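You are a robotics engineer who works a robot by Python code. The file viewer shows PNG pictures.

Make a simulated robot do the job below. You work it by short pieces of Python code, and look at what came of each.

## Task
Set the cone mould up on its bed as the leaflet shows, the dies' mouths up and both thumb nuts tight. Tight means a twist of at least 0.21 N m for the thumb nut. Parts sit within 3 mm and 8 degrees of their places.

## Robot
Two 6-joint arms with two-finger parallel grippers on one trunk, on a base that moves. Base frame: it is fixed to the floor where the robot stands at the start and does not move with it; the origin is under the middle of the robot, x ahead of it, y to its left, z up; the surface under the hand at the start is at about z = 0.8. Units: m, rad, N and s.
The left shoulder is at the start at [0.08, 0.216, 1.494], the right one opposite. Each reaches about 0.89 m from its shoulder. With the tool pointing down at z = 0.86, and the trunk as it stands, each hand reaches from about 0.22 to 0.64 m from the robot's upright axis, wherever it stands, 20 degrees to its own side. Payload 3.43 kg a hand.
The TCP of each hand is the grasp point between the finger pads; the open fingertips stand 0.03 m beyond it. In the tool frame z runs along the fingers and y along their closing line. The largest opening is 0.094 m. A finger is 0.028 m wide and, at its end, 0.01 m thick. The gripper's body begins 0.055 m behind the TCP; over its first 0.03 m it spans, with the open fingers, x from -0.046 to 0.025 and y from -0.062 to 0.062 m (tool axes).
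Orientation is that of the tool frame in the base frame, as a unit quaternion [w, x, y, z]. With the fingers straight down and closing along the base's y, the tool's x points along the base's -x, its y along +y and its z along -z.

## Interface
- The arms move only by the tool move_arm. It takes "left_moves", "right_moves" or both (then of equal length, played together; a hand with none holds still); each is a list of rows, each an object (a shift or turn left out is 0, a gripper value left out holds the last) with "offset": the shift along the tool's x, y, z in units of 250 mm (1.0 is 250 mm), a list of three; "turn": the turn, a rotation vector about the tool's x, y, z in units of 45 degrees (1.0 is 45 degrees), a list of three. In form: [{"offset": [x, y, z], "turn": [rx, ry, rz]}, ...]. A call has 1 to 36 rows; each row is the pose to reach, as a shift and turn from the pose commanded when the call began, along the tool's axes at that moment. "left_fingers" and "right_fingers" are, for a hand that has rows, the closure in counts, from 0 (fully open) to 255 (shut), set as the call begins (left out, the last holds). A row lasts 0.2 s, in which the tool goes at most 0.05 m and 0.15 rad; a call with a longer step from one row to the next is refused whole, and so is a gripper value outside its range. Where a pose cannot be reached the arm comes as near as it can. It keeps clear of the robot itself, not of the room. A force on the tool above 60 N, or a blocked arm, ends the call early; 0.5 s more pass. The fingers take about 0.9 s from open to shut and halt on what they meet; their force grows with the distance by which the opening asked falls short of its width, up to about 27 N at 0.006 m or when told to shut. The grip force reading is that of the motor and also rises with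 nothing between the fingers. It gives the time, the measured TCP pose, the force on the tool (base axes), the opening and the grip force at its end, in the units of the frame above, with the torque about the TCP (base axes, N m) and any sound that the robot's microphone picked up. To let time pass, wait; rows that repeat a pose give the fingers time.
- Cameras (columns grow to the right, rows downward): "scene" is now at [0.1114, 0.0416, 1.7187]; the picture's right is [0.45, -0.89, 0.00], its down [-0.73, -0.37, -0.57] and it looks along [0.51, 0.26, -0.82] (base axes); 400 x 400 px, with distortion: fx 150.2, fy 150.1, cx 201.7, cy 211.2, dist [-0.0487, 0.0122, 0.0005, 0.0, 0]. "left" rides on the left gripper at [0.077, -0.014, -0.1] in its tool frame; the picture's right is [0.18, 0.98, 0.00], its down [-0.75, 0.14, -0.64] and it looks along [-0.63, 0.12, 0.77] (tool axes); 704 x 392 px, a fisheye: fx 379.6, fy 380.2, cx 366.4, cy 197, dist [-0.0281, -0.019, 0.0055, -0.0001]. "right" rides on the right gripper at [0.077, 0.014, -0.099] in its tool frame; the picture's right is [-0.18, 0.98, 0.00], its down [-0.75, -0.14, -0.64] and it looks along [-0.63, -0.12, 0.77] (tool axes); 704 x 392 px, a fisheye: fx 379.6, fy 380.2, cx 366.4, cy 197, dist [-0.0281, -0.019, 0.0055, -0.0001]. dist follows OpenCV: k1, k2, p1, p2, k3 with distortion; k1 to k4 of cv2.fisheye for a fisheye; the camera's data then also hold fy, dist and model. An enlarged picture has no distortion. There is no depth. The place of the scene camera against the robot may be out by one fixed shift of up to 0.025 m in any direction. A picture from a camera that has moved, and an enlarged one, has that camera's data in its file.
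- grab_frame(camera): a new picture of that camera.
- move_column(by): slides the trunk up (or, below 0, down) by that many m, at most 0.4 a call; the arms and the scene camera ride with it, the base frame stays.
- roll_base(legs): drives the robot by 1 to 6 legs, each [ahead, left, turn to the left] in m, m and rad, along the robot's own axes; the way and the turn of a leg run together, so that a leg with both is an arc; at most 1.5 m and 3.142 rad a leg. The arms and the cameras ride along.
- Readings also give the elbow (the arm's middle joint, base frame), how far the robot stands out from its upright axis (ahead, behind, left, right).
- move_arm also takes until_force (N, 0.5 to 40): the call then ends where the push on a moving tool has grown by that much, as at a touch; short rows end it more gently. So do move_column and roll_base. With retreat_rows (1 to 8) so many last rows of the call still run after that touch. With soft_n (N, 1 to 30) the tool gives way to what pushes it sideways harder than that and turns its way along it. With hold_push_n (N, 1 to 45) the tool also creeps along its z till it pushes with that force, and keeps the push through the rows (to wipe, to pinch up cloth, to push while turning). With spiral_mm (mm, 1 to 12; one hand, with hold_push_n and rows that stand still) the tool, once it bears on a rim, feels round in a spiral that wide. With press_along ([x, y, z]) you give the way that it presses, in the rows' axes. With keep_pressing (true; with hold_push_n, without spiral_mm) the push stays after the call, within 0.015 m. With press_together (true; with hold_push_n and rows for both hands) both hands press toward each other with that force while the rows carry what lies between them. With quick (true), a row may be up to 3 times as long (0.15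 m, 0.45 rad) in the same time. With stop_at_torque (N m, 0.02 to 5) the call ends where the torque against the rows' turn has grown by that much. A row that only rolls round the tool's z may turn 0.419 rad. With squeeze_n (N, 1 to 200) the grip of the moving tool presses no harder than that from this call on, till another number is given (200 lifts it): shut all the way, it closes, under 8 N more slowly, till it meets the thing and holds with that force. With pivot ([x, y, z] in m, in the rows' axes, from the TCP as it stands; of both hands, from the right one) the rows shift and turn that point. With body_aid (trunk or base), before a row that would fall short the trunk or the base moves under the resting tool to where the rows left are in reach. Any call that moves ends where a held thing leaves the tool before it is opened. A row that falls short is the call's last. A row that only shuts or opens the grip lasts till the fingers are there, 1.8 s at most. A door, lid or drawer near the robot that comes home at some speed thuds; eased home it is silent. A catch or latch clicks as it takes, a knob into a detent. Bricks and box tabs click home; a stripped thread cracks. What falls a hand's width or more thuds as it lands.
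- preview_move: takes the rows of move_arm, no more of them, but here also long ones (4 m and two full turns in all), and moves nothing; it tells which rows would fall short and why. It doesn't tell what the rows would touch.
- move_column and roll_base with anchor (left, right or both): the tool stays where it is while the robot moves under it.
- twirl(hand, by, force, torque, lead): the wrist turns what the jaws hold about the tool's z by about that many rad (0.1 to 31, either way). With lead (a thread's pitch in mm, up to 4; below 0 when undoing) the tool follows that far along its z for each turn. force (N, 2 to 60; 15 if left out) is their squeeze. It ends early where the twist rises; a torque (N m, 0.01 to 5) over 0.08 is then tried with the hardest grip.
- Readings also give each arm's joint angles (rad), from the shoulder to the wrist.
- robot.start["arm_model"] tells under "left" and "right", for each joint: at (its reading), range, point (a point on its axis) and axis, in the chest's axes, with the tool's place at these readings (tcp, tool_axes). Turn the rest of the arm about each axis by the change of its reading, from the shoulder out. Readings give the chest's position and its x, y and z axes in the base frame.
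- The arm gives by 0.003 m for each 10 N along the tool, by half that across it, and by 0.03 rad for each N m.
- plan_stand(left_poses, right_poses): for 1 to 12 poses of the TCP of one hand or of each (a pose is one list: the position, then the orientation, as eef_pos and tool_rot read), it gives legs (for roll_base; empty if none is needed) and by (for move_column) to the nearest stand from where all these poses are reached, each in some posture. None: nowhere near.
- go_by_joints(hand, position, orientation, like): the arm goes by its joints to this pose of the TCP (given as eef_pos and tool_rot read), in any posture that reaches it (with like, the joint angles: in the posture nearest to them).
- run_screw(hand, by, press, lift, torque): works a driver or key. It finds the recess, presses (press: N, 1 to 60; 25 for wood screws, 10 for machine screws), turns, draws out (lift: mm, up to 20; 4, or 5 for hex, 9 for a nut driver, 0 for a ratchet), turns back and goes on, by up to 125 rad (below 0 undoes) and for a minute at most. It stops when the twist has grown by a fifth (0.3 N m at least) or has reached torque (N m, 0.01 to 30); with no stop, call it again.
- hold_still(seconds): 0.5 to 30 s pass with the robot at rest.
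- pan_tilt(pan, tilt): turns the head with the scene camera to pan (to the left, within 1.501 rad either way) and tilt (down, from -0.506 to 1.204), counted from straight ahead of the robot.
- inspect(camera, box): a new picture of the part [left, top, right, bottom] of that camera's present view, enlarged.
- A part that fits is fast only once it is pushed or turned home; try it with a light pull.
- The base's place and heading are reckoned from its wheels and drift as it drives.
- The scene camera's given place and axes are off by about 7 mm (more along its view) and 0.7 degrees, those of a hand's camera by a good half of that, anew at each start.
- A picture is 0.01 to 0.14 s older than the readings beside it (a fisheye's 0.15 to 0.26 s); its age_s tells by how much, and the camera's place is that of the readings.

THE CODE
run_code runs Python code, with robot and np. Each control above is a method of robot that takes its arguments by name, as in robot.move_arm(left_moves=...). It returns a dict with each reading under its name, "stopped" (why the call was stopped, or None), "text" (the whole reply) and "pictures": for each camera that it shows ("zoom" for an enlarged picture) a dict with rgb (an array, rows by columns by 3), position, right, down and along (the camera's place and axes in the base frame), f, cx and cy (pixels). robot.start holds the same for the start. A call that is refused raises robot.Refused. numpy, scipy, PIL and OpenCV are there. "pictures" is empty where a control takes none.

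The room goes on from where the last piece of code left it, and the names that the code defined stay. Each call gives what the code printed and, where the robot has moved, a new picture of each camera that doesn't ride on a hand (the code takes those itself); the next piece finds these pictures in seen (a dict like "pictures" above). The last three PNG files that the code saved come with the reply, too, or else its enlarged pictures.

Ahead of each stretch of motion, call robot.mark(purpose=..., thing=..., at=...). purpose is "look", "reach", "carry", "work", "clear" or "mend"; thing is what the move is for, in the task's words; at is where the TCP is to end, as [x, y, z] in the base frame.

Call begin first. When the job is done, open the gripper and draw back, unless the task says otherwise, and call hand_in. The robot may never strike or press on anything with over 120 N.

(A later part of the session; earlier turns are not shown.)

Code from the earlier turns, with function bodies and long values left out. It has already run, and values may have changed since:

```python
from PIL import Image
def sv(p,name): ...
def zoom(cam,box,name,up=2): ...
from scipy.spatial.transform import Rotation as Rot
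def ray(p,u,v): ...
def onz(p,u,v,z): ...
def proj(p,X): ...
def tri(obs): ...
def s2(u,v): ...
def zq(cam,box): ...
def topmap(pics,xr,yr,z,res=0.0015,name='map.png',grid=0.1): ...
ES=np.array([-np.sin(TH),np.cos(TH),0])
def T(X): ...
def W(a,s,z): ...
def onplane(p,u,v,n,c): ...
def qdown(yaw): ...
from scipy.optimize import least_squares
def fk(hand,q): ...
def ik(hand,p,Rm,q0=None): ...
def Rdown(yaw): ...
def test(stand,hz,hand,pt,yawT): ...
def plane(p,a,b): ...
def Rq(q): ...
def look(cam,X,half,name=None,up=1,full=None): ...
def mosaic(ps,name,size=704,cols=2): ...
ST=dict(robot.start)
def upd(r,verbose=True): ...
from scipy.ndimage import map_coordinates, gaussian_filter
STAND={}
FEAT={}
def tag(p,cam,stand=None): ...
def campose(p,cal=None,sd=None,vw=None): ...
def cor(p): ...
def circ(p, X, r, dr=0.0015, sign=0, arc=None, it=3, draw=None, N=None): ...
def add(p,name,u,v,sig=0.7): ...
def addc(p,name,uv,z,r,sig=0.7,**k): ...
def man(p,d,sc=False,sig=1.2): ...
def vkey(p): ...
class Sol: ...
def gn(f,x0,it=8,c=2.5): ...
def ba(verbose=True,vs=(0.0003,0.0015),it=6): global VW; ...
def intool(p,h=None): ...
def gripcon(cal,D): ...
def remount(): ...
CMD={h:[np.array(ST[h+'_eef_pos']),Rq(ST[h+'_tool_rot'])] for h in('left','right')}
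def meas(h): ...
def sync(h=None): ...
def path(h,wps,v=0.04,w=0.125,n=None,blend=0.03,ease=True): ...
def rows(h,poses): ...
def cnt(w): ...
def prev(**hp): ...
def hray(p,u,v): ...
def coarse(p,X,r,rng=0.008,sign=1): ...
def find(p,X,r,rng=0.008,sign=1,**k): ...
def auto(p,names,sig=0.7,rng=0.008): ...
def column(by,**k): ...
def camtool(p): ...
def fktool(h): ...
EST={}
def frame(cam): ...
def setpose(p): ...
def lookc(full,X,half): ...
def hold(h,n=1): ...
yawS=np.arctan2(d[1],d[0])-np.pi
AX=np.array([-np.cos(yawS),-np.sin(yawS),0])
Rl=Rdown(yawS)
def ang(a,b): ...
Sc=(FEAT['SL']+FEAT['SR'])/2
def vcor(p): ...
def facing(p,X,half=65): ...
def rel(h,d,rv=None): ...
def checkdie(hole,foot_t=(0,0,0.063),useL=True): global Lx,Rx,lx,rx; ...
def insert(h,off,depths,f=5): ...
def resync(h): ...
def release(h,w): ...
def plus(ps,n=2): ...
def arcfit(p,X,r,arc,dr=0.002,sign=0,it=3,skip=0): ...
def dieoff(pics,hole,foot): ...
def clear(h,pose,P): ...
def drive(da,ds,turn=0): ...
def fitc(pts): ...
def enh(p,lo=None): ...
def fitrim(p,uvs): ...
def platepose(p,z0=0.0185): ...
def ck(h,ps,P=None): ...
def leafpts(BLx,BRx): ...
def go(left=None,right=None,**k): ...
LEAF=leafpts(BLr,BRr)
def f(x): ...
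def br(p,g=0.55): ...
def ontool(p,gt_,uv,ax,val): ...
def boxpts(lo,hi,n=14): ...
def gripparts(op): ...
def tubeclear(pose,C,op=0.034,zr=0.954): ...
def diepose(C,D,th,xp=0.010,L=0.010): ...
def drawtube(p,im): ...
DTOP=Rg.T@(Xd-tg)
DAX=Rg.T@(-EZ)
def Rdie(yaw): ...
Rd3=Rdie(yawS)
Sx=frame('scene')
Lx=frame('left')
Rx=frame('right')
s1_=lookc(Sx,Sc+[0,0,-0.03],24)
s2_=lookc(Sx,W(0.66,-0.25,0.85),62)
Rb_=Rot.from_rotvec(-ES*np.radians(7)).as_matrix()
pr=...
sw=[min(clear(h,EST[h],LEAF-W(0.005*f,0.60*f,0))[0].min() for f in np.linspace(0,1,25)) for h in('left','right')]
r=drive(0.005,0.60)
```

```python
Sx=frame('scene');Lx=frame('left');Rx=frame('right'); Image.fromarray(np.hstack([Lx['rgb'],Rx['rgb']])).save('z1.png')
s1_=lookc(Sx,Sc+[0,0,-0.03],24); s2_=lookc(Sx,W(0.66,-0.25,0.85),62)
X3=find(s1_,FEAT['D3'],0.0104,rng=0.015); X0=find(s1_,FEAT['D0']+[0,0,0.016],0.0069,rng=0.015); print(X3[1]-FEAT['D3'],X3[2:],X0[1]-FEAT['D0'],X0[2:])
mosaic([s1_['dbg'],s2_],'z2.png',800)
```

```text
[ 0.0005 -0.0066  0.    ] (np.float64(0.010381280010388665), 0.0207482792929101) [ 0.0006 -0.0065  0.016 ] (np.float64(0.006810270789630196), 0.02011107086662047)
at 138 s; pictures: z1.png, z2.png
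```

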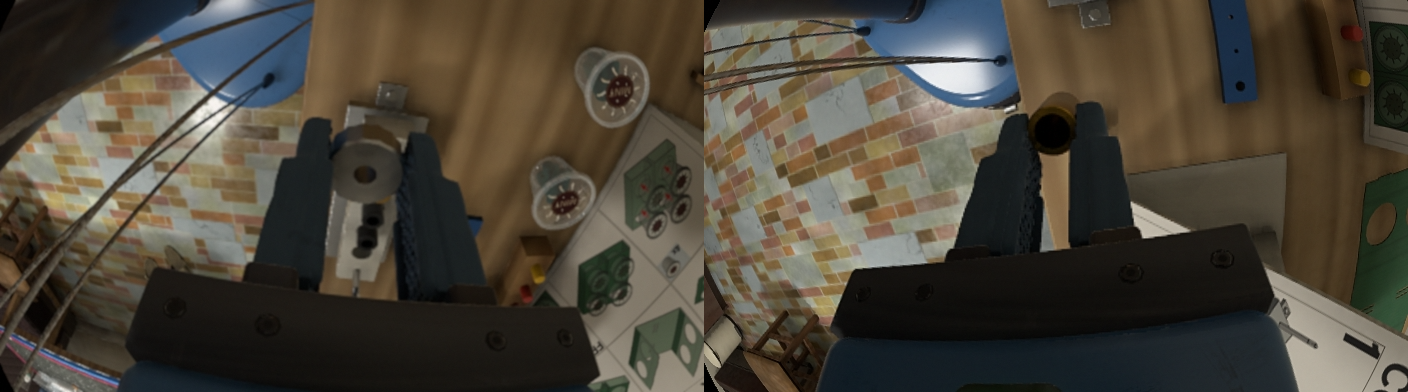

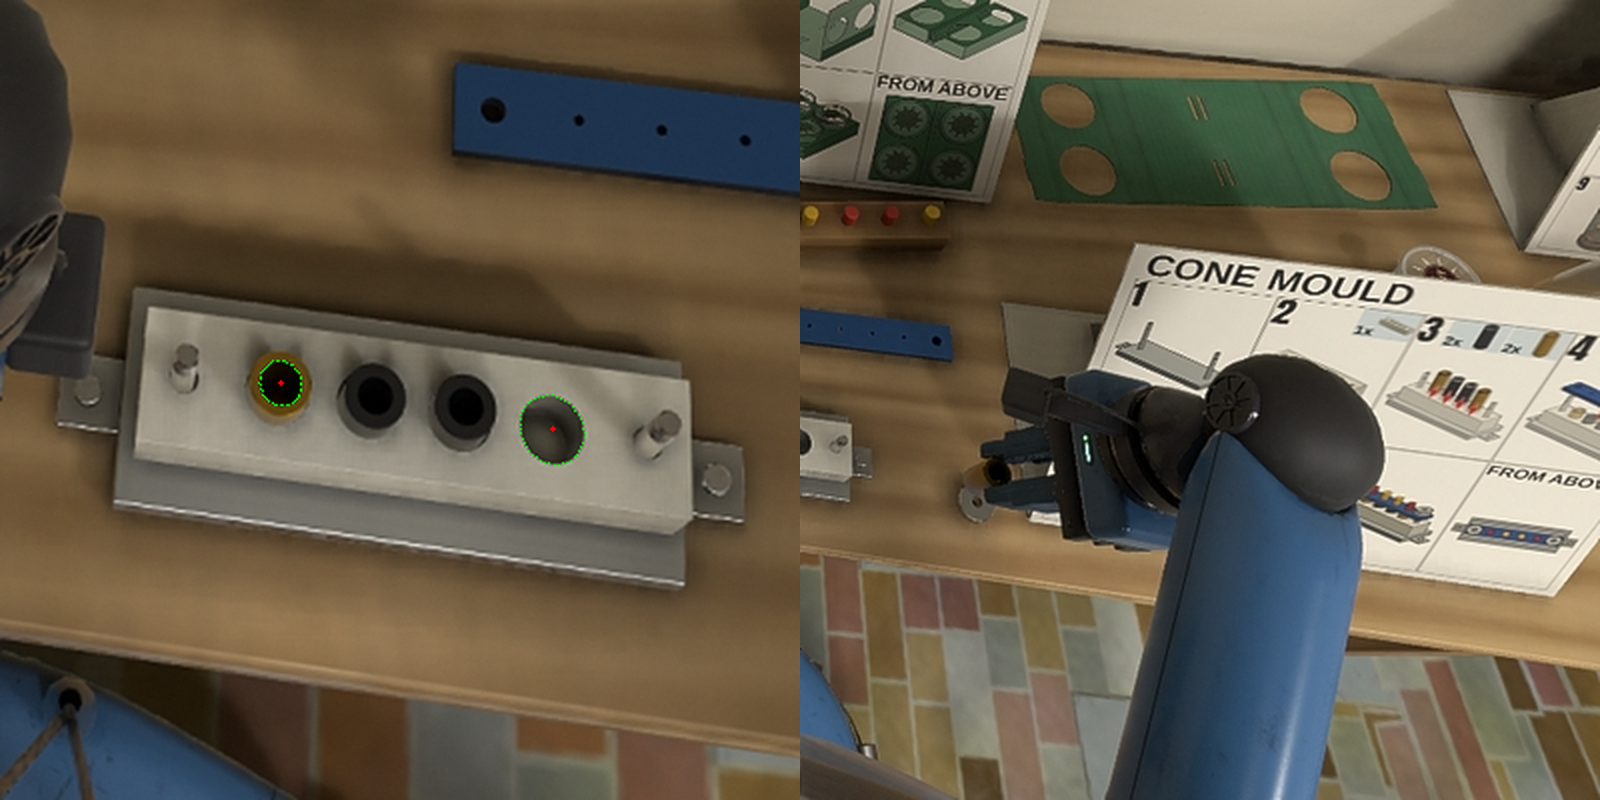

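```python
FEAT1={k:v.copy() for k,v in FEAT.items()}
def shiftfeat(d,rot=0):
    Rz=Rot.from_euler('z',rot).as_matrix(); c=(FEAT1['SL']+FEAT1['SR'])/2
    for k,v in FEAT1.items():
        if k[0] not in 'gt': FEAT[k]=c+Rz@(v-c)+np.r_[d[:2],0]
shiftfeat([-0.001,-0.006]); Sc=(FEAT['SL']+FEAT['SR'])/2
q=cor(s2_); TLr=onz(q,*s2(335,243),1.0616); BRr=onz(q,*s2(723,597),0.80); print(T(TLr),T(BRr))
CMD['right']=list(EST['right']); DFOOT=DTOP+0.0475*DAX
h=FEAT['D3']+[0,0,0.008]-Rd3@DFOOT; print(h)
pr=plus(path('right',[(np.r_[h[:2],0.97],Rd3),(h,Rd3)],v=0.03,blend=0.025)); print([T(x[0]+x[1]@DFOOT).round(3).tolist() for x in pr])
r=go(right=pr)
Sx=frame('scene');Lx=frame('left');Rx=frame('right'); t,R=EST['right']; print(t,R@DAX)
rx=lookc(Rx,t+R@DFOOT,70); lx=lookc(Lx,FEAT['D3']+[0,0,0.005],35); sx=lookc(Sx,FEAT['D3']+[0,0.02,0.02],15); mosaic([rx,lx,sx],'z1.png')
```

```text
[ 0.702  -0.1138  1.0616] [ 0.5349 -0.505   0.8   ]
[0.5624 0.1757 0.9139]
[[0.553, -0.017, 0.928], [0.558, 0.001, 0.924], [0.565, 0.026, 0.92], [0.572, 0.05, 0.915], [0.578, 0.075, 0.91], [0.583, 0.091, 0.899], [0.584, 0.095, 0.876], [0.584, 0.095, 0.857], [0.584, 0.095, 0.85], [0.584, 0.095, 0.85], [0.584, 0.095, 0.85]]
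t 140.0 stopped: None chest z 1.4943 {'left_mean force': [-0.22, 0.24, -0.68], 'right_mean force': [0.18, 0.52, -0.97], "right joints allow a turn about the tool's z of": [1.222, -4.538]}
  right [0.5636 0.1783 0.9132] err mm [ 1.2  2.6 -0.7] mrad [-2. -4. -2.] F [0.4, 0.4, -1.1] M [-0.02, 0.02, -0.01] open 0.0186 grip 27.4
[0.5643 0.178  0.9134] [ 0.0026 -0.0008 -1.    ]
at 140 s; pictures: scene, z1.png
```

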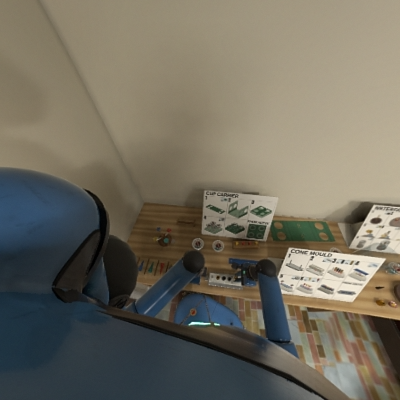

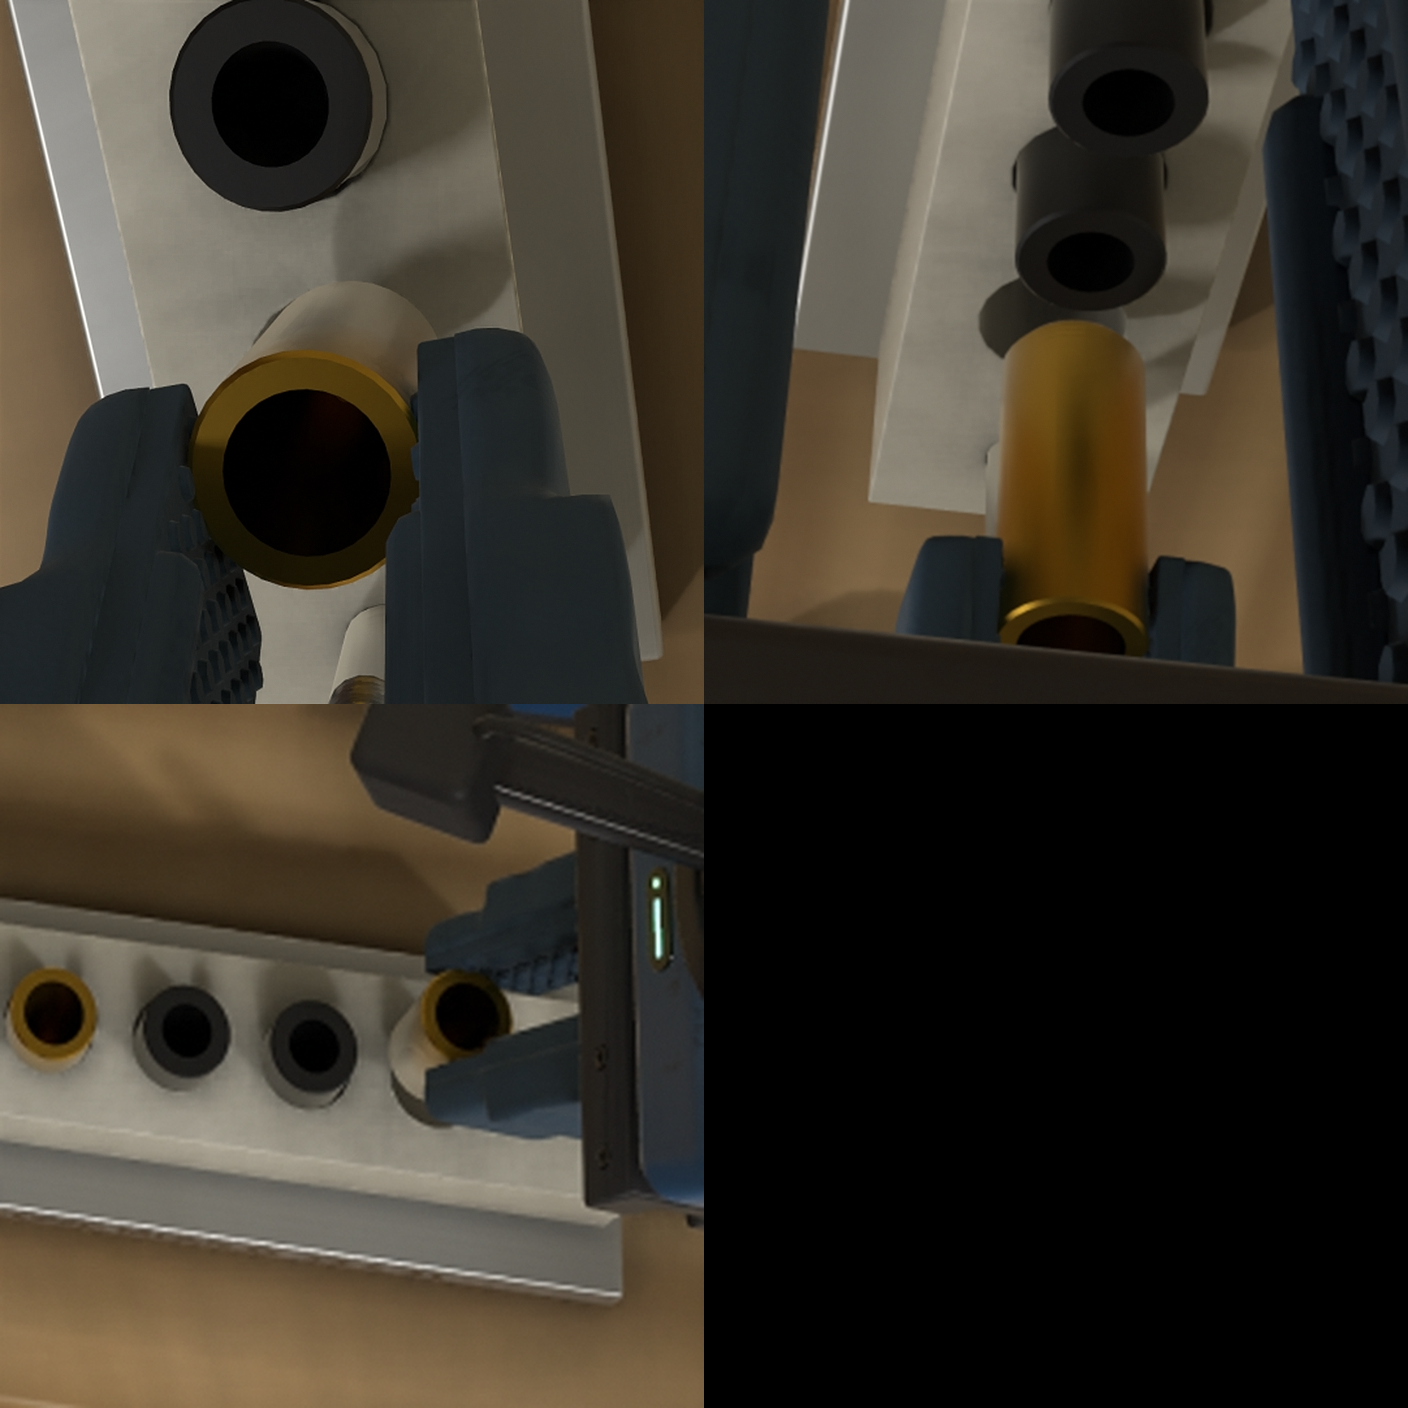

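```python
M2=FEAT['D2']+[0,0,0.0158]; V32=find(s1_,FEAT['D3'],0.0104)[1]-find(s1_,M2,0.0057)[1]; print(V32)
def chk4():
    global rx,lx,sx
    Sx=frame('scene');Lx=frame('left');Rx=frame('right'); t,R=EST['right']; f=t+R@(DTOP+0.047*DAX); tp=t+R@DTOP
    rx=lookc(Rx,f,70); lx=lookc(Lx,FEAT['D3']+[0,0,0.005],35); sx=lookc(Sx,FEAT['D3']+[0,0.02,0.02],15)
    hr=find(rx,M2,0.0057)[1]+V32; hl=find(lx,M2,0.0057)[1]+V32; hs=find(sx,M2,0.0057)[1]+V32; print('bore by right,left,scene',hr,hl,hs)
    w1,Tr,_,_=find(rx,tp,0.0069); w2,Ts,_,_=find(sx,tp+hs-hr,0.0069,rng=0.003)
    Fr,u1,e1=arcfit(rx,f,0.0098,(40,150),dr=0.001); Fl,u2,e2=arcfit(lx,f+hl-hr,0.0098,facing(lx,f,60),dr=0.0015)
    print('top',(Tr-hr)*1e3,(Ts-hs)*1e3,'foot',(Fr-hr)*1e3,e1,(Fl-hl)*1e3,e2,'kin',(f-hr)*1e3)
    q1=cor(rx);q1['position']=q1['position']-hr;q2=cor(lx);q2['position']=q2['position']-hl; X,e=tri([(q1,*u1),(q2,*u2)]); print('tri',X*1e3,e)
    mosaic([rx['dbg'],lx['dbg']],'z1.png'); return X,hr
off,hr=chk4()
```

```text
[ 0.004  -0.03   -0.0159]
bore by right,left,scene [0.56   0.1902 0.8422] [0.56   0.1895 0.8422] [0.5618 0.1897 0.8422]
top [ 1.9512  2.3912 54.9804] [ 2.2815  2.6087 54.9804] foot [2.271  2.4789 7.9806] 0.03641774515057879 [3.1635 0.8313 7.9806] 0.1374543458712973 kin [2.4368 2.397  7.9806]
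tri [2.4662 2.8118 9.8104] [0.0001, 0.0001]
at 140 s; pictures: z1.png
```

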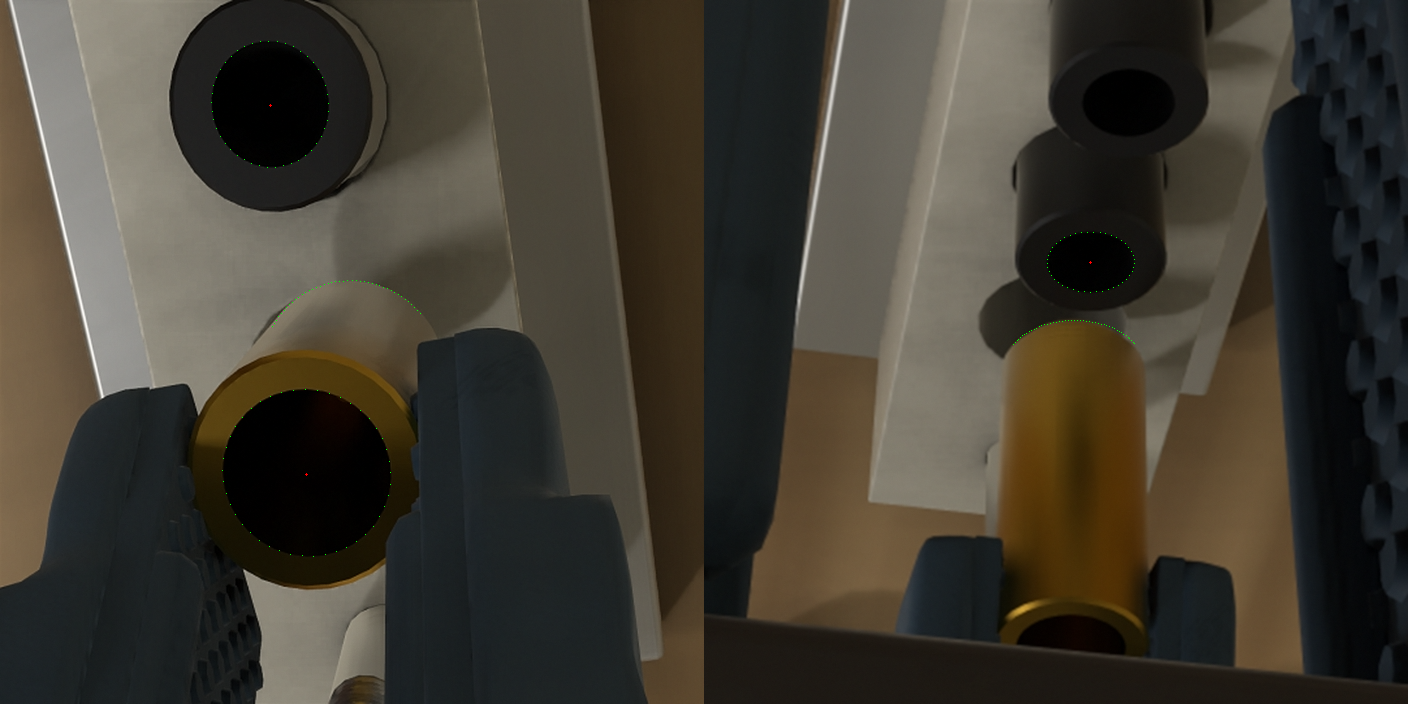

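```python
CMD['right']=list(EST['right'])
r=go(right=[rel('right',[-0.0025,-0.0026,-0.006])]*3)
off,hr=chk4()
```

```text
t 140.7 stopped: None chest z 1.4943 {'left_mean force': [-0.02, 0.51, -0.94], 'right_mean force': [0.26, 0.16, -1.18], "right joints allow a turn about the tool's z of": [1.222, -4.538]}
  right [0.5603 0.1743 0.9076] err mm [-1.5 -1.1  0.2] mrad [-1. -1.  1.] F [-0.8, 0.1, -0.7] M [0.0, 0.02, -0.04] open 0.0186 grip 27.1
bore by right,left,scene [0.56   0.1898 0.8422] [0.5599 0.1893 0.8422] [0.5619 0.1897 0.8422]
top [-1.0905 -0.3545 49.4784] [-1.1449 -0.1918 49.4784] foot [-0.7229 -0.2619  2.4788] 0.026441442854017658 [-0.1293 -2.1276  2.4788] 0.20905611430294646 kin [-0.556  -0.3493  2.4788]
tri [-0.6748  0.0131  4.3928] [0.0001, 0.0001]
at 141 s; pictures: scene, z1.png
```

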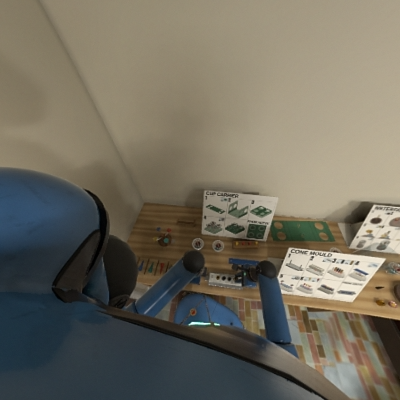

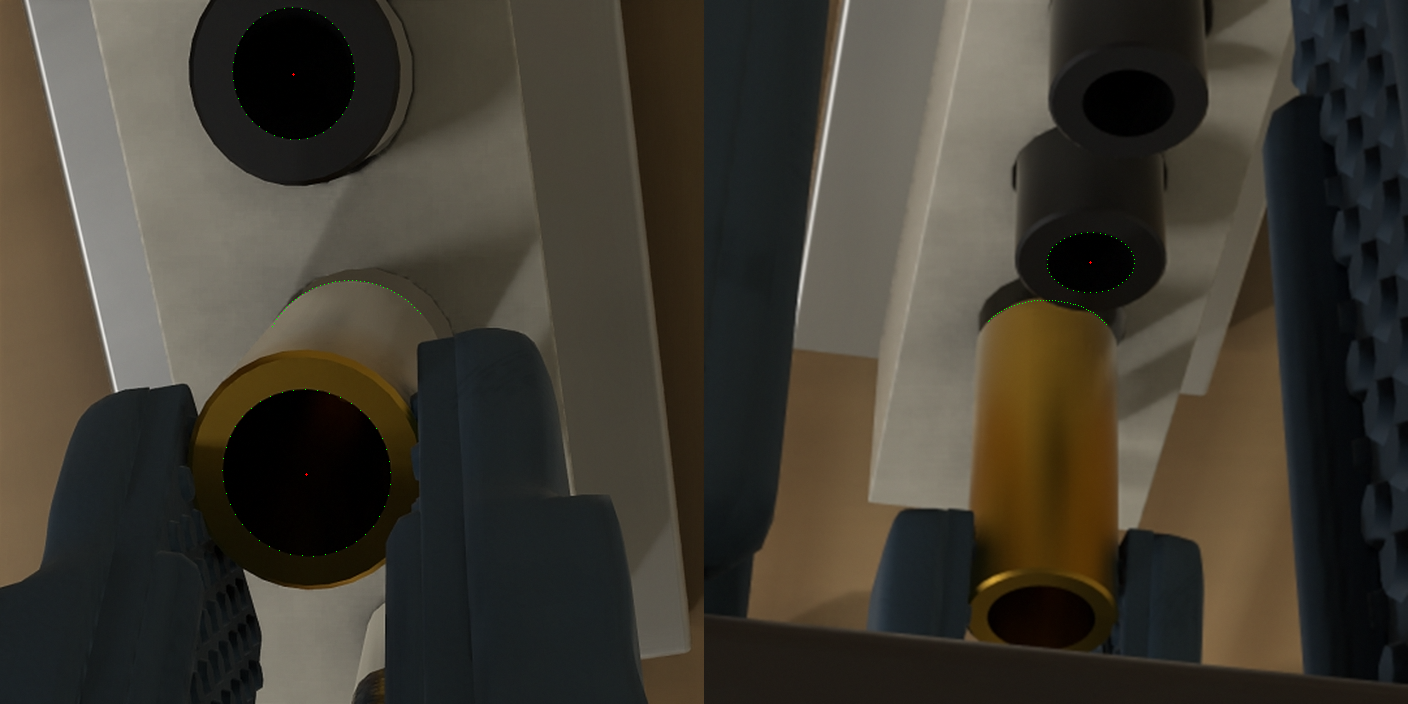

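```python
r=insert('right',[-0.0007,-0.0003],[1,2,3.5,5,7,11,16,21,26,30,33,35,36.5],f=4)
```

```text
t 143.7 stopped: stopped in row 12 (right hand): the force on the tool changed by as much as was asked; the commanded pose now lies on the row's line, as far along as the tool got chest z 1.4943 {"right joints allow a turn about the tool's z of": [1.222, -4.538], 'stopped in row 12 (right hand)': "the force on the tool changed by as much as was asked; the commanded pose now lies on the row's line, as far along as the tool got"}
  right [0.5619 0.1758 0.8765] err mm [-0.2  0.4  5.5] mrad [-1. -1.  1.] F [0.0, -0.3, 0.2] M [-0.01, 0.05, 0.01] open 0.0186 grip 27.3
at 144 s; pictures: scene
```

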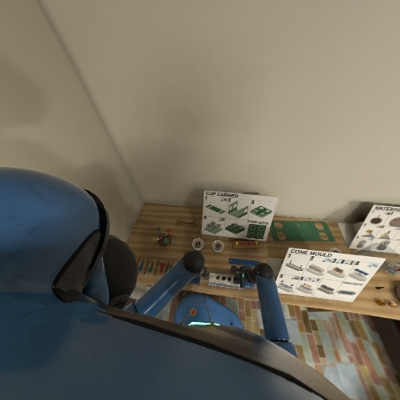

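```python
resync('right'); resync('left'); shiftfeat([-0.0012,-0.0057]); Sc=(FEAT['SL']+FEAT['SR'])/2
LEAF=leafpts(W(0.553,-0.106,0.8),W(0.543,-0.525,0.8))
PA=[find(s1_,onz(cor(s1_),*s2(*uv),0.804),r_)[1] for uv,r_ in (((493,110),0.0046),((745,140),0.0018))]; axp=(PA[0]-PA[1])/np.linalg.norm(PA[0]-PA[1]); Pc=PA[0]-0.076*axp+[-0.0018,0,0]; yawP=np.arctan2(axp[1],axp[0])-np.pi; print(T(Pc),np.degrees(yawP))
robot.mark(purpose='clear',thing='second brass die',at=(CMD['right'][0]+[0,0,0.06]).tolist())
release('right',0.04)
p=CMD['right'][0]; Rp=Rdown(yawP)
pr=plus(path('right',[(p+[0,0,0.055],None),(np.r_[Pc[:2],0.915],Rp),(np.r_[Pc[:2],0.85],Rp)],v=0.03,blend=0.022))
pl=path('left',[(W(0.605,0.325,1.0),Rl)],n=5); pl+=[pl[-1]]*(len(pr)-5)
robot.mark(purpose='reach',thing='blue pin plate',at=[*Pc[:2].tolist(),0.829])
r=go(left=pl,right=pr,right_fingers=cnt(0.054))
Sx=frame('scene');Lx=frame('left');Rx=frame('right'); t,R=EST['right']; print(t)
rp=lookc(Rx,Pc+0.0*axp,130); PH=[find(rp,Pc+x*axp,0.0019)[1] for x in (0.045,0.015,-0.015,-0.045)]; print([R.T@(x-t) for x in PH],np.linalg.norm(PH[0]-PH[3]))
mosaic([rp['dbg'],lookc(Sx,Sc+[0,0,-0.03],22)],'z1.png'); sv(Lx,'z2.png')
```

```text
[0.6965 0.0312 0.804 ] -81.74623397280936
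t 144.8 stopped: None chest z 1.4943 {'left_mean force': [0.15, 0.07, -0.77], 'right_mean force': [0.49, 0.36, 0.8], "right joints allow a turn about the tool's z of": [1.222, -4.538]}
  right [0.5603 0.1733 0.8778] err mm [-1.2 -2.1  1.4] mrad [-2. -1.  1.] F [-0.5, -0.2, 0.5] M [-0.04, 0.02, 0.04] open 0.0404 grip 0.0
t 147.8 stopped: None chest z 1.4943 {'left_mean force': [-0.27, -0.43, -0.56], 'right_mean force': [-0.14, -0.33, -0.33], "left joints allow a turn about the tool's z of": [1.745, -4.014], "right joints allow a turn about the tool's z of": [1.222, -4.538]}
  left [0.543  0.4187 0.9995] err mm [-0.1 -1.7 -0.5] mrad [-2.  1.  2.] F [0.2, -0.1, -0.2] M [0.04, -0.01, -0.04] open 0.0285 grip 26.5
  right [0.6805 0.1454 0.8493] err mm [-1.3 -0.4 -0.7] mrad [ 2. -1.  0.] F [-0.7, -0.4, 0.3] M [-0.02, 0.02, -0.02] open 0.0531 grip 0.2
[0.681  0.1449 0.8491]
[array([ 0.0448, -0.0005,  0.0452]), array([ 0.0144, -0.0003,  0.0451]), array([-0.0159, -0.0003,  0.0451]), array([-0.0462, -0.0002,  0.0451])] 0.09097143013406636
at 148 s; pictures: scene, z1.png, z2.png
```

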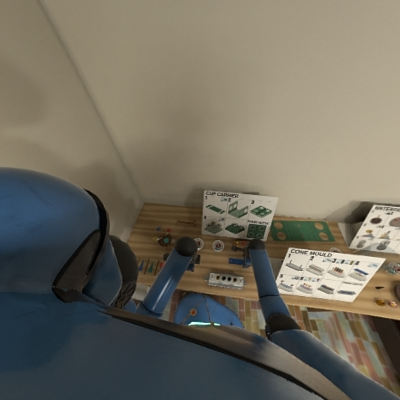

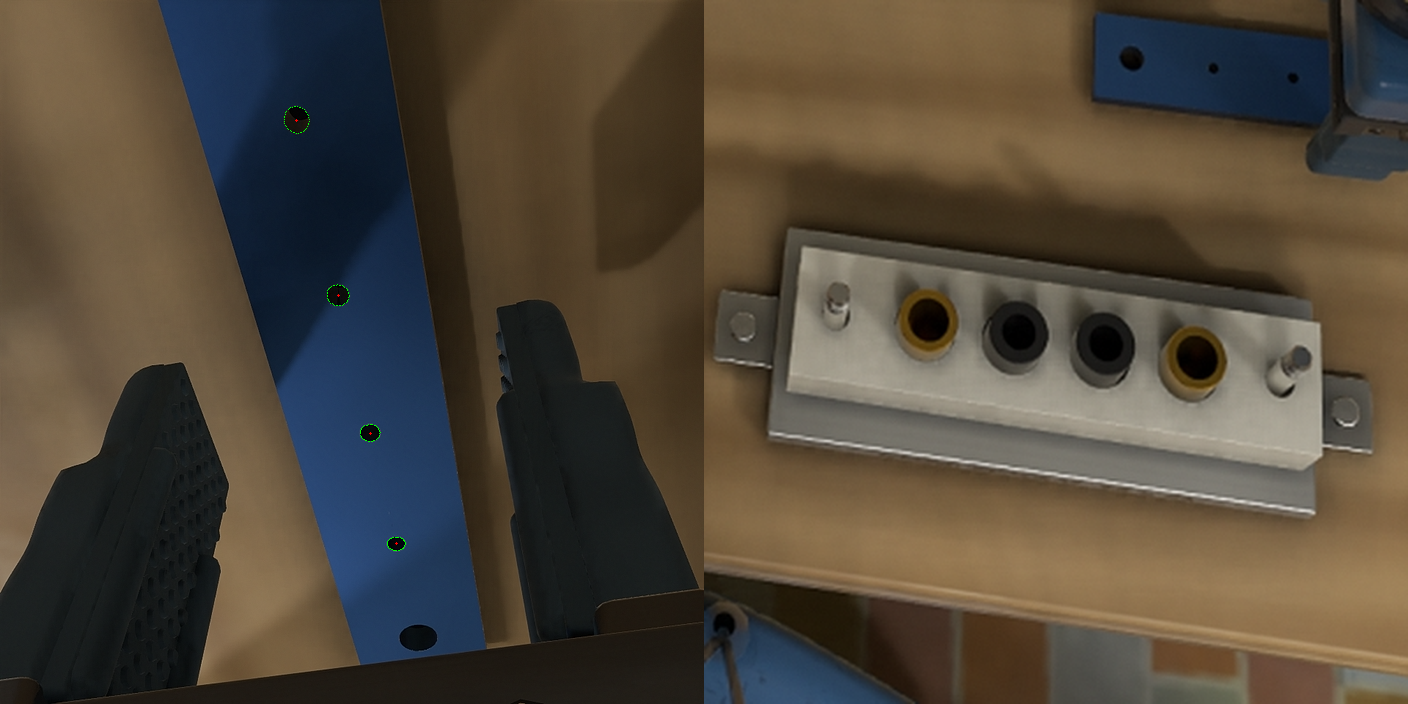

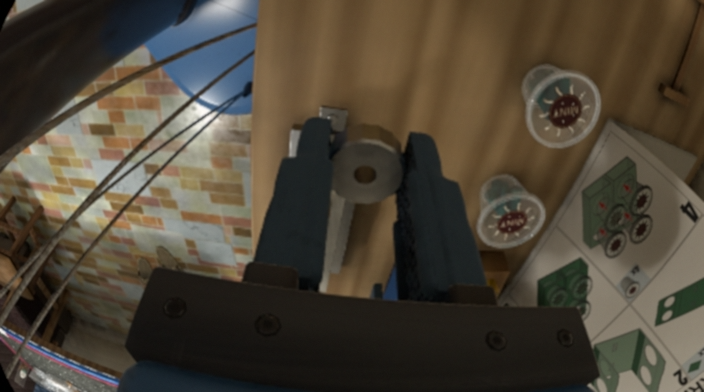

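```python
sbed=lookc(Sx,Sc+[0,0,-0.03],22); k=400/704
for n,(u,v) in dict(SL=(135,292),SR=(597,355),scL=(39,326),scR=(642,411)).items(): print(n,(onz(cor(sbed),(u+.5)*k-.5,(v+.5)*k-.5,FEAT[n][2])-FEAT[n])*1e3)
print([ (find(sbed,FEAT['D%d'%i]+[0,0,0.0158],(0.0069,0.0057,0.0057,0.0069)[i])[1]-FEAT['D%d'%i])[:2]*1e3 for i in range(4)])
CMD['right']=list(EST['right'])
r=go(right=[rel('right',[0,0,-d*1e-3]) for d in (4,9,13,16,18,18.9)],until_force=5)
r=go(right=hold('right',4),right_fingers=255,gain=0.1); assert 0.028<r['right_opening']<0.034
robot.mark(purpose='carry',thing='blue pin plate',at=[*Sc[:2].tolist(),0.889])
p=CMD['right'][0]; h=np.r_[Sc[:2],0.8797+0.031+0.006]
pr=plus(path('right',[(np.r_[p[:2],0.945],Rl),(np.r_[h[:2],0.945],Rl),(h,Rl)],v=0.03,blend=0.022))
CMD['left']=list(EST['left']); pl=path('left',[(W(0.567,0.315,1.005),Rl)],n=4); pl+=[pl[-1]]*(len(pr)-4)
r=go(left=pl,right=pr)
Sx=frame('scene');Lx=frame('left');Rx=frame('right'); t,R=EST['right']; print(t); Image.fromarray(np.hstack([Lx['rgb'],Rx['rgb']])).save('z1.png')
rp=lookc(Rx,t+R@[0.005,0,0.025],140); pp=platepose(rp,0.025); print(pp)
lx=lookc(Lx,FEAT['SL'],45); sx=lookc(Sx,Sc,22); mosaic([rp['dbg'],lx,sx],'z2.png')
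```

```text
SL [3.2127 0.0269 0.    ]
SR [1.867 0.009 0.   ]
scL [3.5889 0.0669 0.    ]
scR [1.0716 0.0426 0.    ]
[array([ 2.0703, -0.6832]), array([ 2.1549, -1.1948]), array([ 2.0235, -0.4172]), array([ 1.3295, -0.965 ])]
t 149.4 stopped: None chest z 1.4943 {"right joints allow a turn about the tool's z of": [1.222, -4.538]}
  right [0.6813 0.1468 0.8321] err mm [0.3 1.9 1.9] mrad [ 1. -1. -0.] F [-0.6, -0.9, 0.0] M [-0.02, 0.0, -0.01] open 0.0531 grip 0.2
t 150.8 stopped: None chest z 1.4943 {'left_mean force': [-0.01, -0.22, -0.7], 'right_mean force': [0.23, 0.26, 0.61], "right joints allow a turn about the tool's z of": [1.222, -4.538]}
  right [0.6813 0.1467 0.8326] err mm [0.2 1.3 1.8] mrad [ 0.  2. -0.] F [0.0, 0.1, 0.6] M [-0.16, -0.01, -0.03] open 0.032 grip 27.4
t 153.8 stopped: None chest z 1.4943 {'left_mean force': [0.22, 0.06, -0.55], 'right_mean force': [0.23, 0.07, -1.1], "left joints allow a turn about the tool's z of": [1.92, -4.014], "right joints allow a turn about the tool's z of": [0.873, -4.887]}
  left [0.507  0.4062 1.0038] err mm [-0.2  1.9 -1.2] mrad [-0. -0. -7.] F [0.9, -1.1, -1.5] M [-0.01, 0.01, -0.01] open 0.0285 grip 26.8
  right [0.5513 0.2342 0.919 ] err mm [-1.9 -0.8  2.3] mrad [ 0. -3.  5.] F [0.2, -0.6, -0.2] M [-0.04, 0.01, -0.03] open 0.032 grip 26.7
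[0.5513 0.2343 0.9183]
(array([-0.006 ,  0.0398,  0.2217, -0.003 , -0.0542]), np.float64(7.818764410732513))
at 154 s; pictures: scene, z1.png, z2.png
```

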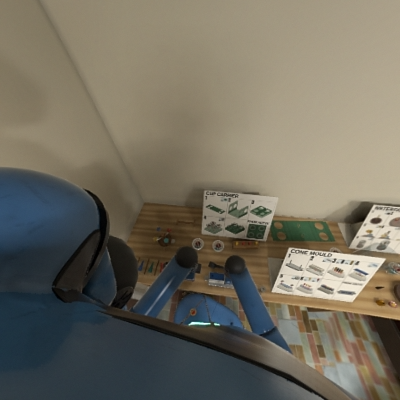

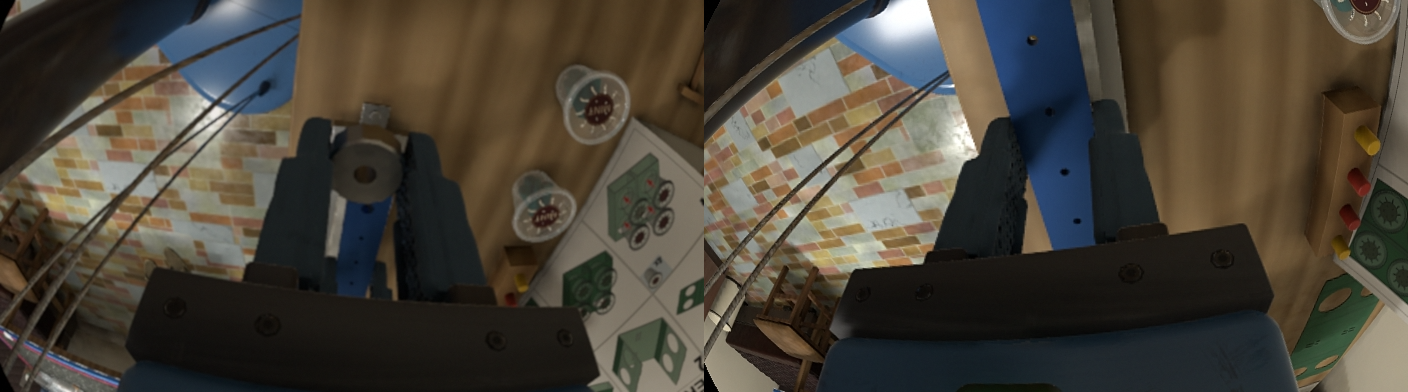

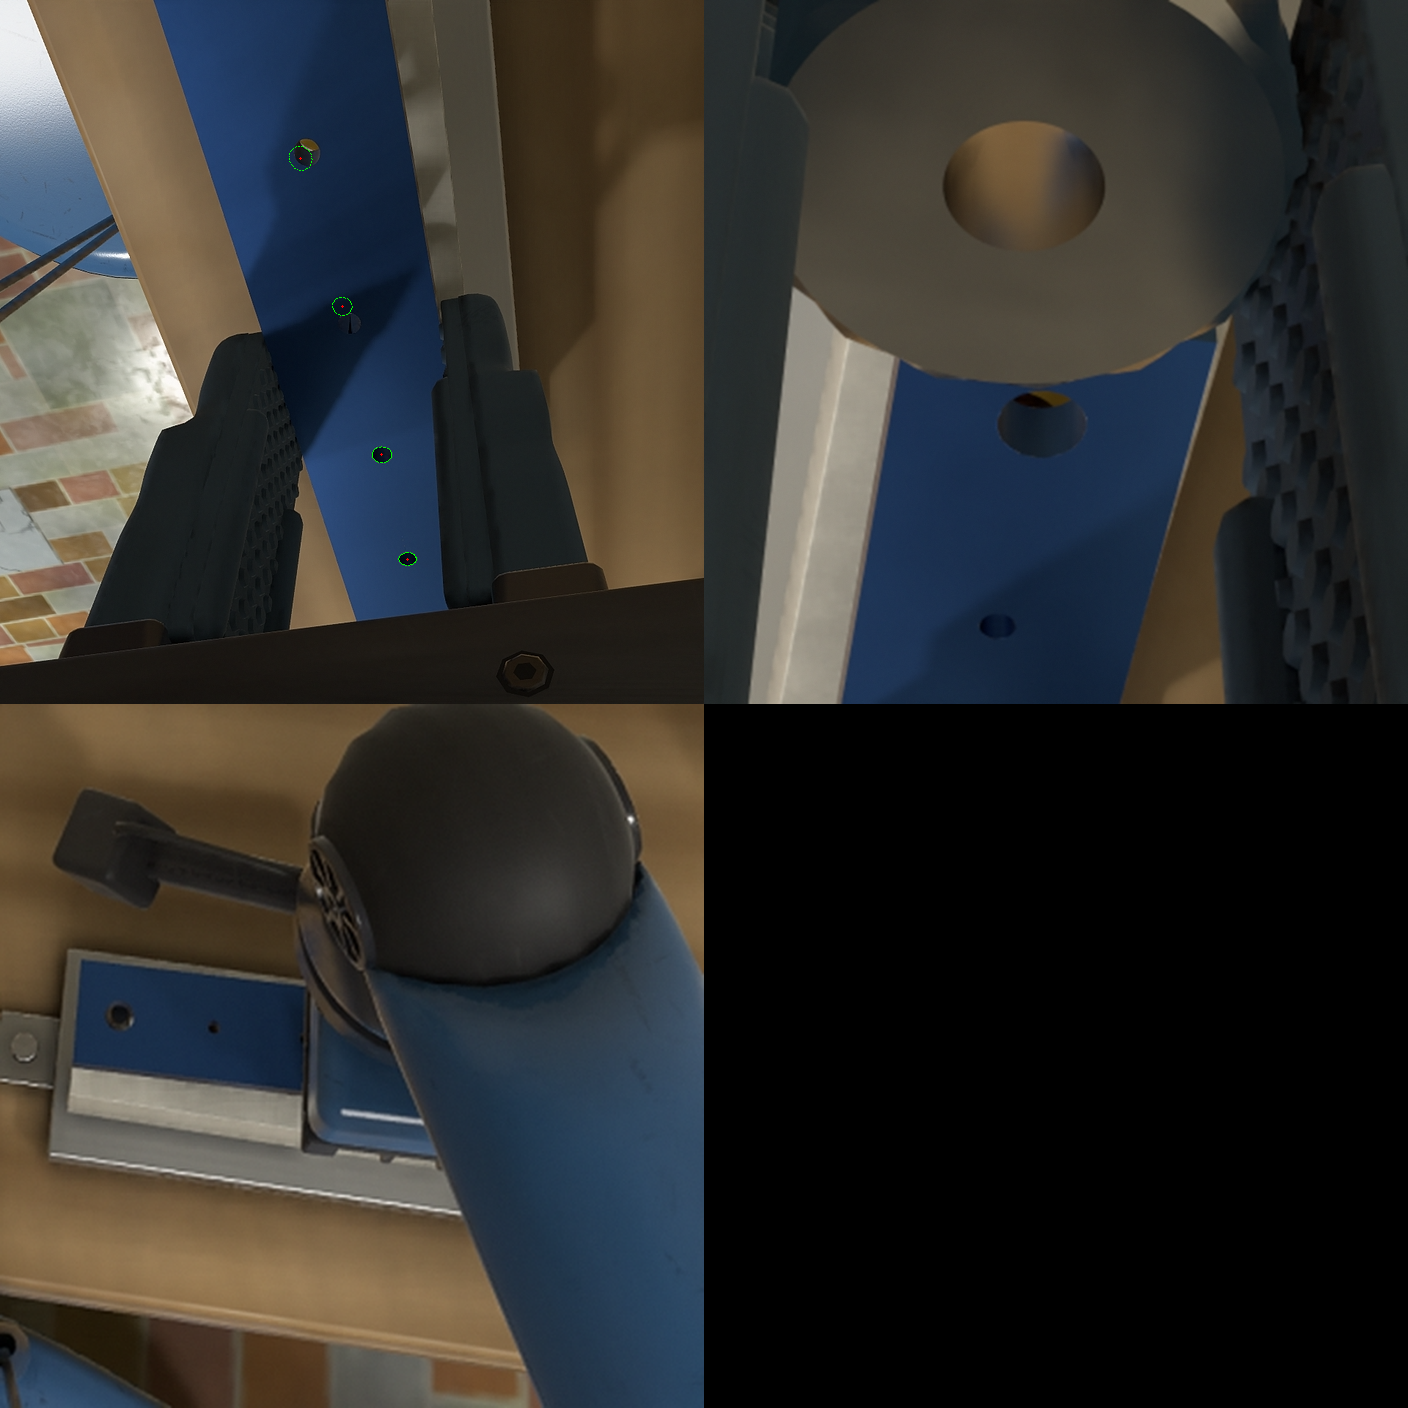

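```python
def platefit(p,uv,z0=0.026):
    q=cor(intool(p)); xs=[0.045,0.015,-0.015,-0.045]; uv=np.array(uv,float)
    def f(a): return (proj(q,np.array([[a[0]+x*np.cos(a[2]),a[3]+x*a[4],a[1]+x*np.sin(a[2])] for x in xs]))-uv).ravel()
    s=least_squares(f,[0,z0,0,0,0]); return s.x,np.abs(s.fun).max()
rp.pop('dbg'); zt=t[2]-0.0265
uv=[arcfit(rp,onz(cor(rp),*u,zt),0.00195,(0,360),dr=0.0005)[1] for u in [(307,151),(350,323),(382,455),(408,559)]]; pp,e=platefit(rp,uv); print(uv,pp,e)
def line(p,a,b,z,w=6,sign=0,n=24):
    g=gaussian_filter(p['rgb'].astype(float).sum(2),1.0); a=np.array(a,float);b=np.array(b,float); d=(b-a)/np.linalg.norm(b-a); nn=np.array([-d[1],d[0]]); P=[]
    for f in np.linspace(0,1,n):
        s=np.linspace(-w,w,97); Q=a+f*(b-a)+s[:,None]*nn; I=np.gradient(map_coordinates(g,[Q[:,1],Q[:,0]],order=3,prefilter=False,mode='nearest')); P.append(onz(cor(p),*Q[(np.abs(I) if sign==0 else sign*I).argmax()],z))
    P=np.array(P); c=P.mean(0); v=np.linalg.svd(P-c)[2]; d=v[0]*np.sign(v[0]@AX); return c,np.degrees(np.arctan2(d[1],d[0])),np.abs((P-c)@v[1]).max()
print('right cam: bed far edge',line(rp,(490,5),(516,320),0.8097),'plate edge',line(rp,(388,5),(436,280),zt,w=4),'plate near',line(rp,(157,5),(258,320),zt))
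sc_=400/704
print('scene: bed near edge',line(sbed,np.array((75,438))*sc_,np.array((600,514))*sc_,0.809,w=2.5))
def screw(p,n): return arcfit(p,FEAT[n]+[0.0025,0,0]+(0.001 if n=='scL' else -0.0013)*np.array([1,0,0]),0.0047,(0,360),dr=0.001)
a_=screw(sbed,'scL');b_=screw(sbed,'scR');c_=screw(sx,'scL'); print(a_,b_,c_,ang(a_[0],b_[0]),ang(FEAT1['scL'],FEAT1['scR']))
mid=(a_[0]+b_[0])/2; u=(a_[0]-b_[0])/np.linalg.norm(a_[0]-b_[0]); SLs=mid+0.076*u+c_[0]-a_[0]
P0s=find(sx,t+R@[0.076,0,0.0265]+[0.002,0,0],0.0046); print('scene P0-SL',(P0s[1]-SLs)*1e3,P0s[2:])
Dm=np.mean([find(sbed,FEAT['D%d'%i]+[0,0,0.0158],(0.0069,0.0057,0.0057,0.0069)[i])[1] for i in range(4)],0); print('bed mid by scene',mid,Dm,Sc)
print('kin P0,P5',t+R@[pp[0]+0.076,pp[3]+0.076*pp[4],pp[1]+0.076*pp[2]],t+R@[pp[0]-0.076,pp[3]-0.076*pp[4],pp[1]-0.076*pp[2]])
lsc=lookc(Lx,FEAT['scL'],22); print('left cam scL',arcfit(lsc,FEAT['scL']+[0.001,0,0],0.0044,(180,380),dr=0.002),FEAT['scL'],'P0',arcfit(lx,onz(cor(lx),338,424,zt),0.0047,(0,360),dr=0.0007))
mosaic([sbed['dbg'],sx['dbg'],lsc['dbg']],'z1.png')
```

```text
[array([306.8773, 152.3802]), array([349.5038, 322.6275]), array([381.5068, 454.4751]), array([407.1249, 558.5203])] [-0.0005  0.0264  0.0045 -0.0003 -0.0022] 0.3629532934489248
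right cam: bed far edge (array([0.5852, 0.2483, 0.8097]), np.float64(97.88070119701193), np.float64(7.067257741198067e-05)) plate edge (array([0.5605, 0.2783, 0.8918]), np.float64(98.93796558850086), np.float64(0.0001858433442349668)) plate near (array([0.5282, 0.2761, 0.8918]), np.float64(98.82090195786209), np.float64(2.0860381042784745e-05))
scene: bed near edge (array([0.5208, 0.2294, 0.809 ]), np.float64(97.76527868705976), np.float64(0.00013957922722024238))
(array([0.5409, 0.341 , 0.805 ]), array([ 22.0904, 184.7053]), 0.2273091822062065) (array([0.5694, 0.1292, 0.805 ]), array([364.5539, 233.7771]), 0.08835138708729404) (array([0.5407, 0.3411, 0.805 ]), array([ 13.3946, 194.4013]), 0.10064956581254045) 97.67499297923945 98.46659853246734
scene P0-SL [-3.6472 -2.1149 86.8164] (np.float64(0.0047751760427241765), 0.34861200779667945)
bed mid by scene [0.5552 0.2351 0.805 ] [0.5555 0.2343 0.8581] [0.5532 0.235  0.8797]
kin P0,P5 [0.5394 0.3088 0.8915] [0.5628 0.1587 0.8923]
left cam scL (array([0.538 , 0.3403, 0.805 ]), array([357.0908, 363.3248]), 0.10078883946152947) [0.5371 0.341  0.805 ] P0 (array([0.5403, 0.3096, 0.8918]), array([337.5073, 423.9592]), 0.03841545942822114)
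at 154 s; pictures: z1.png
```

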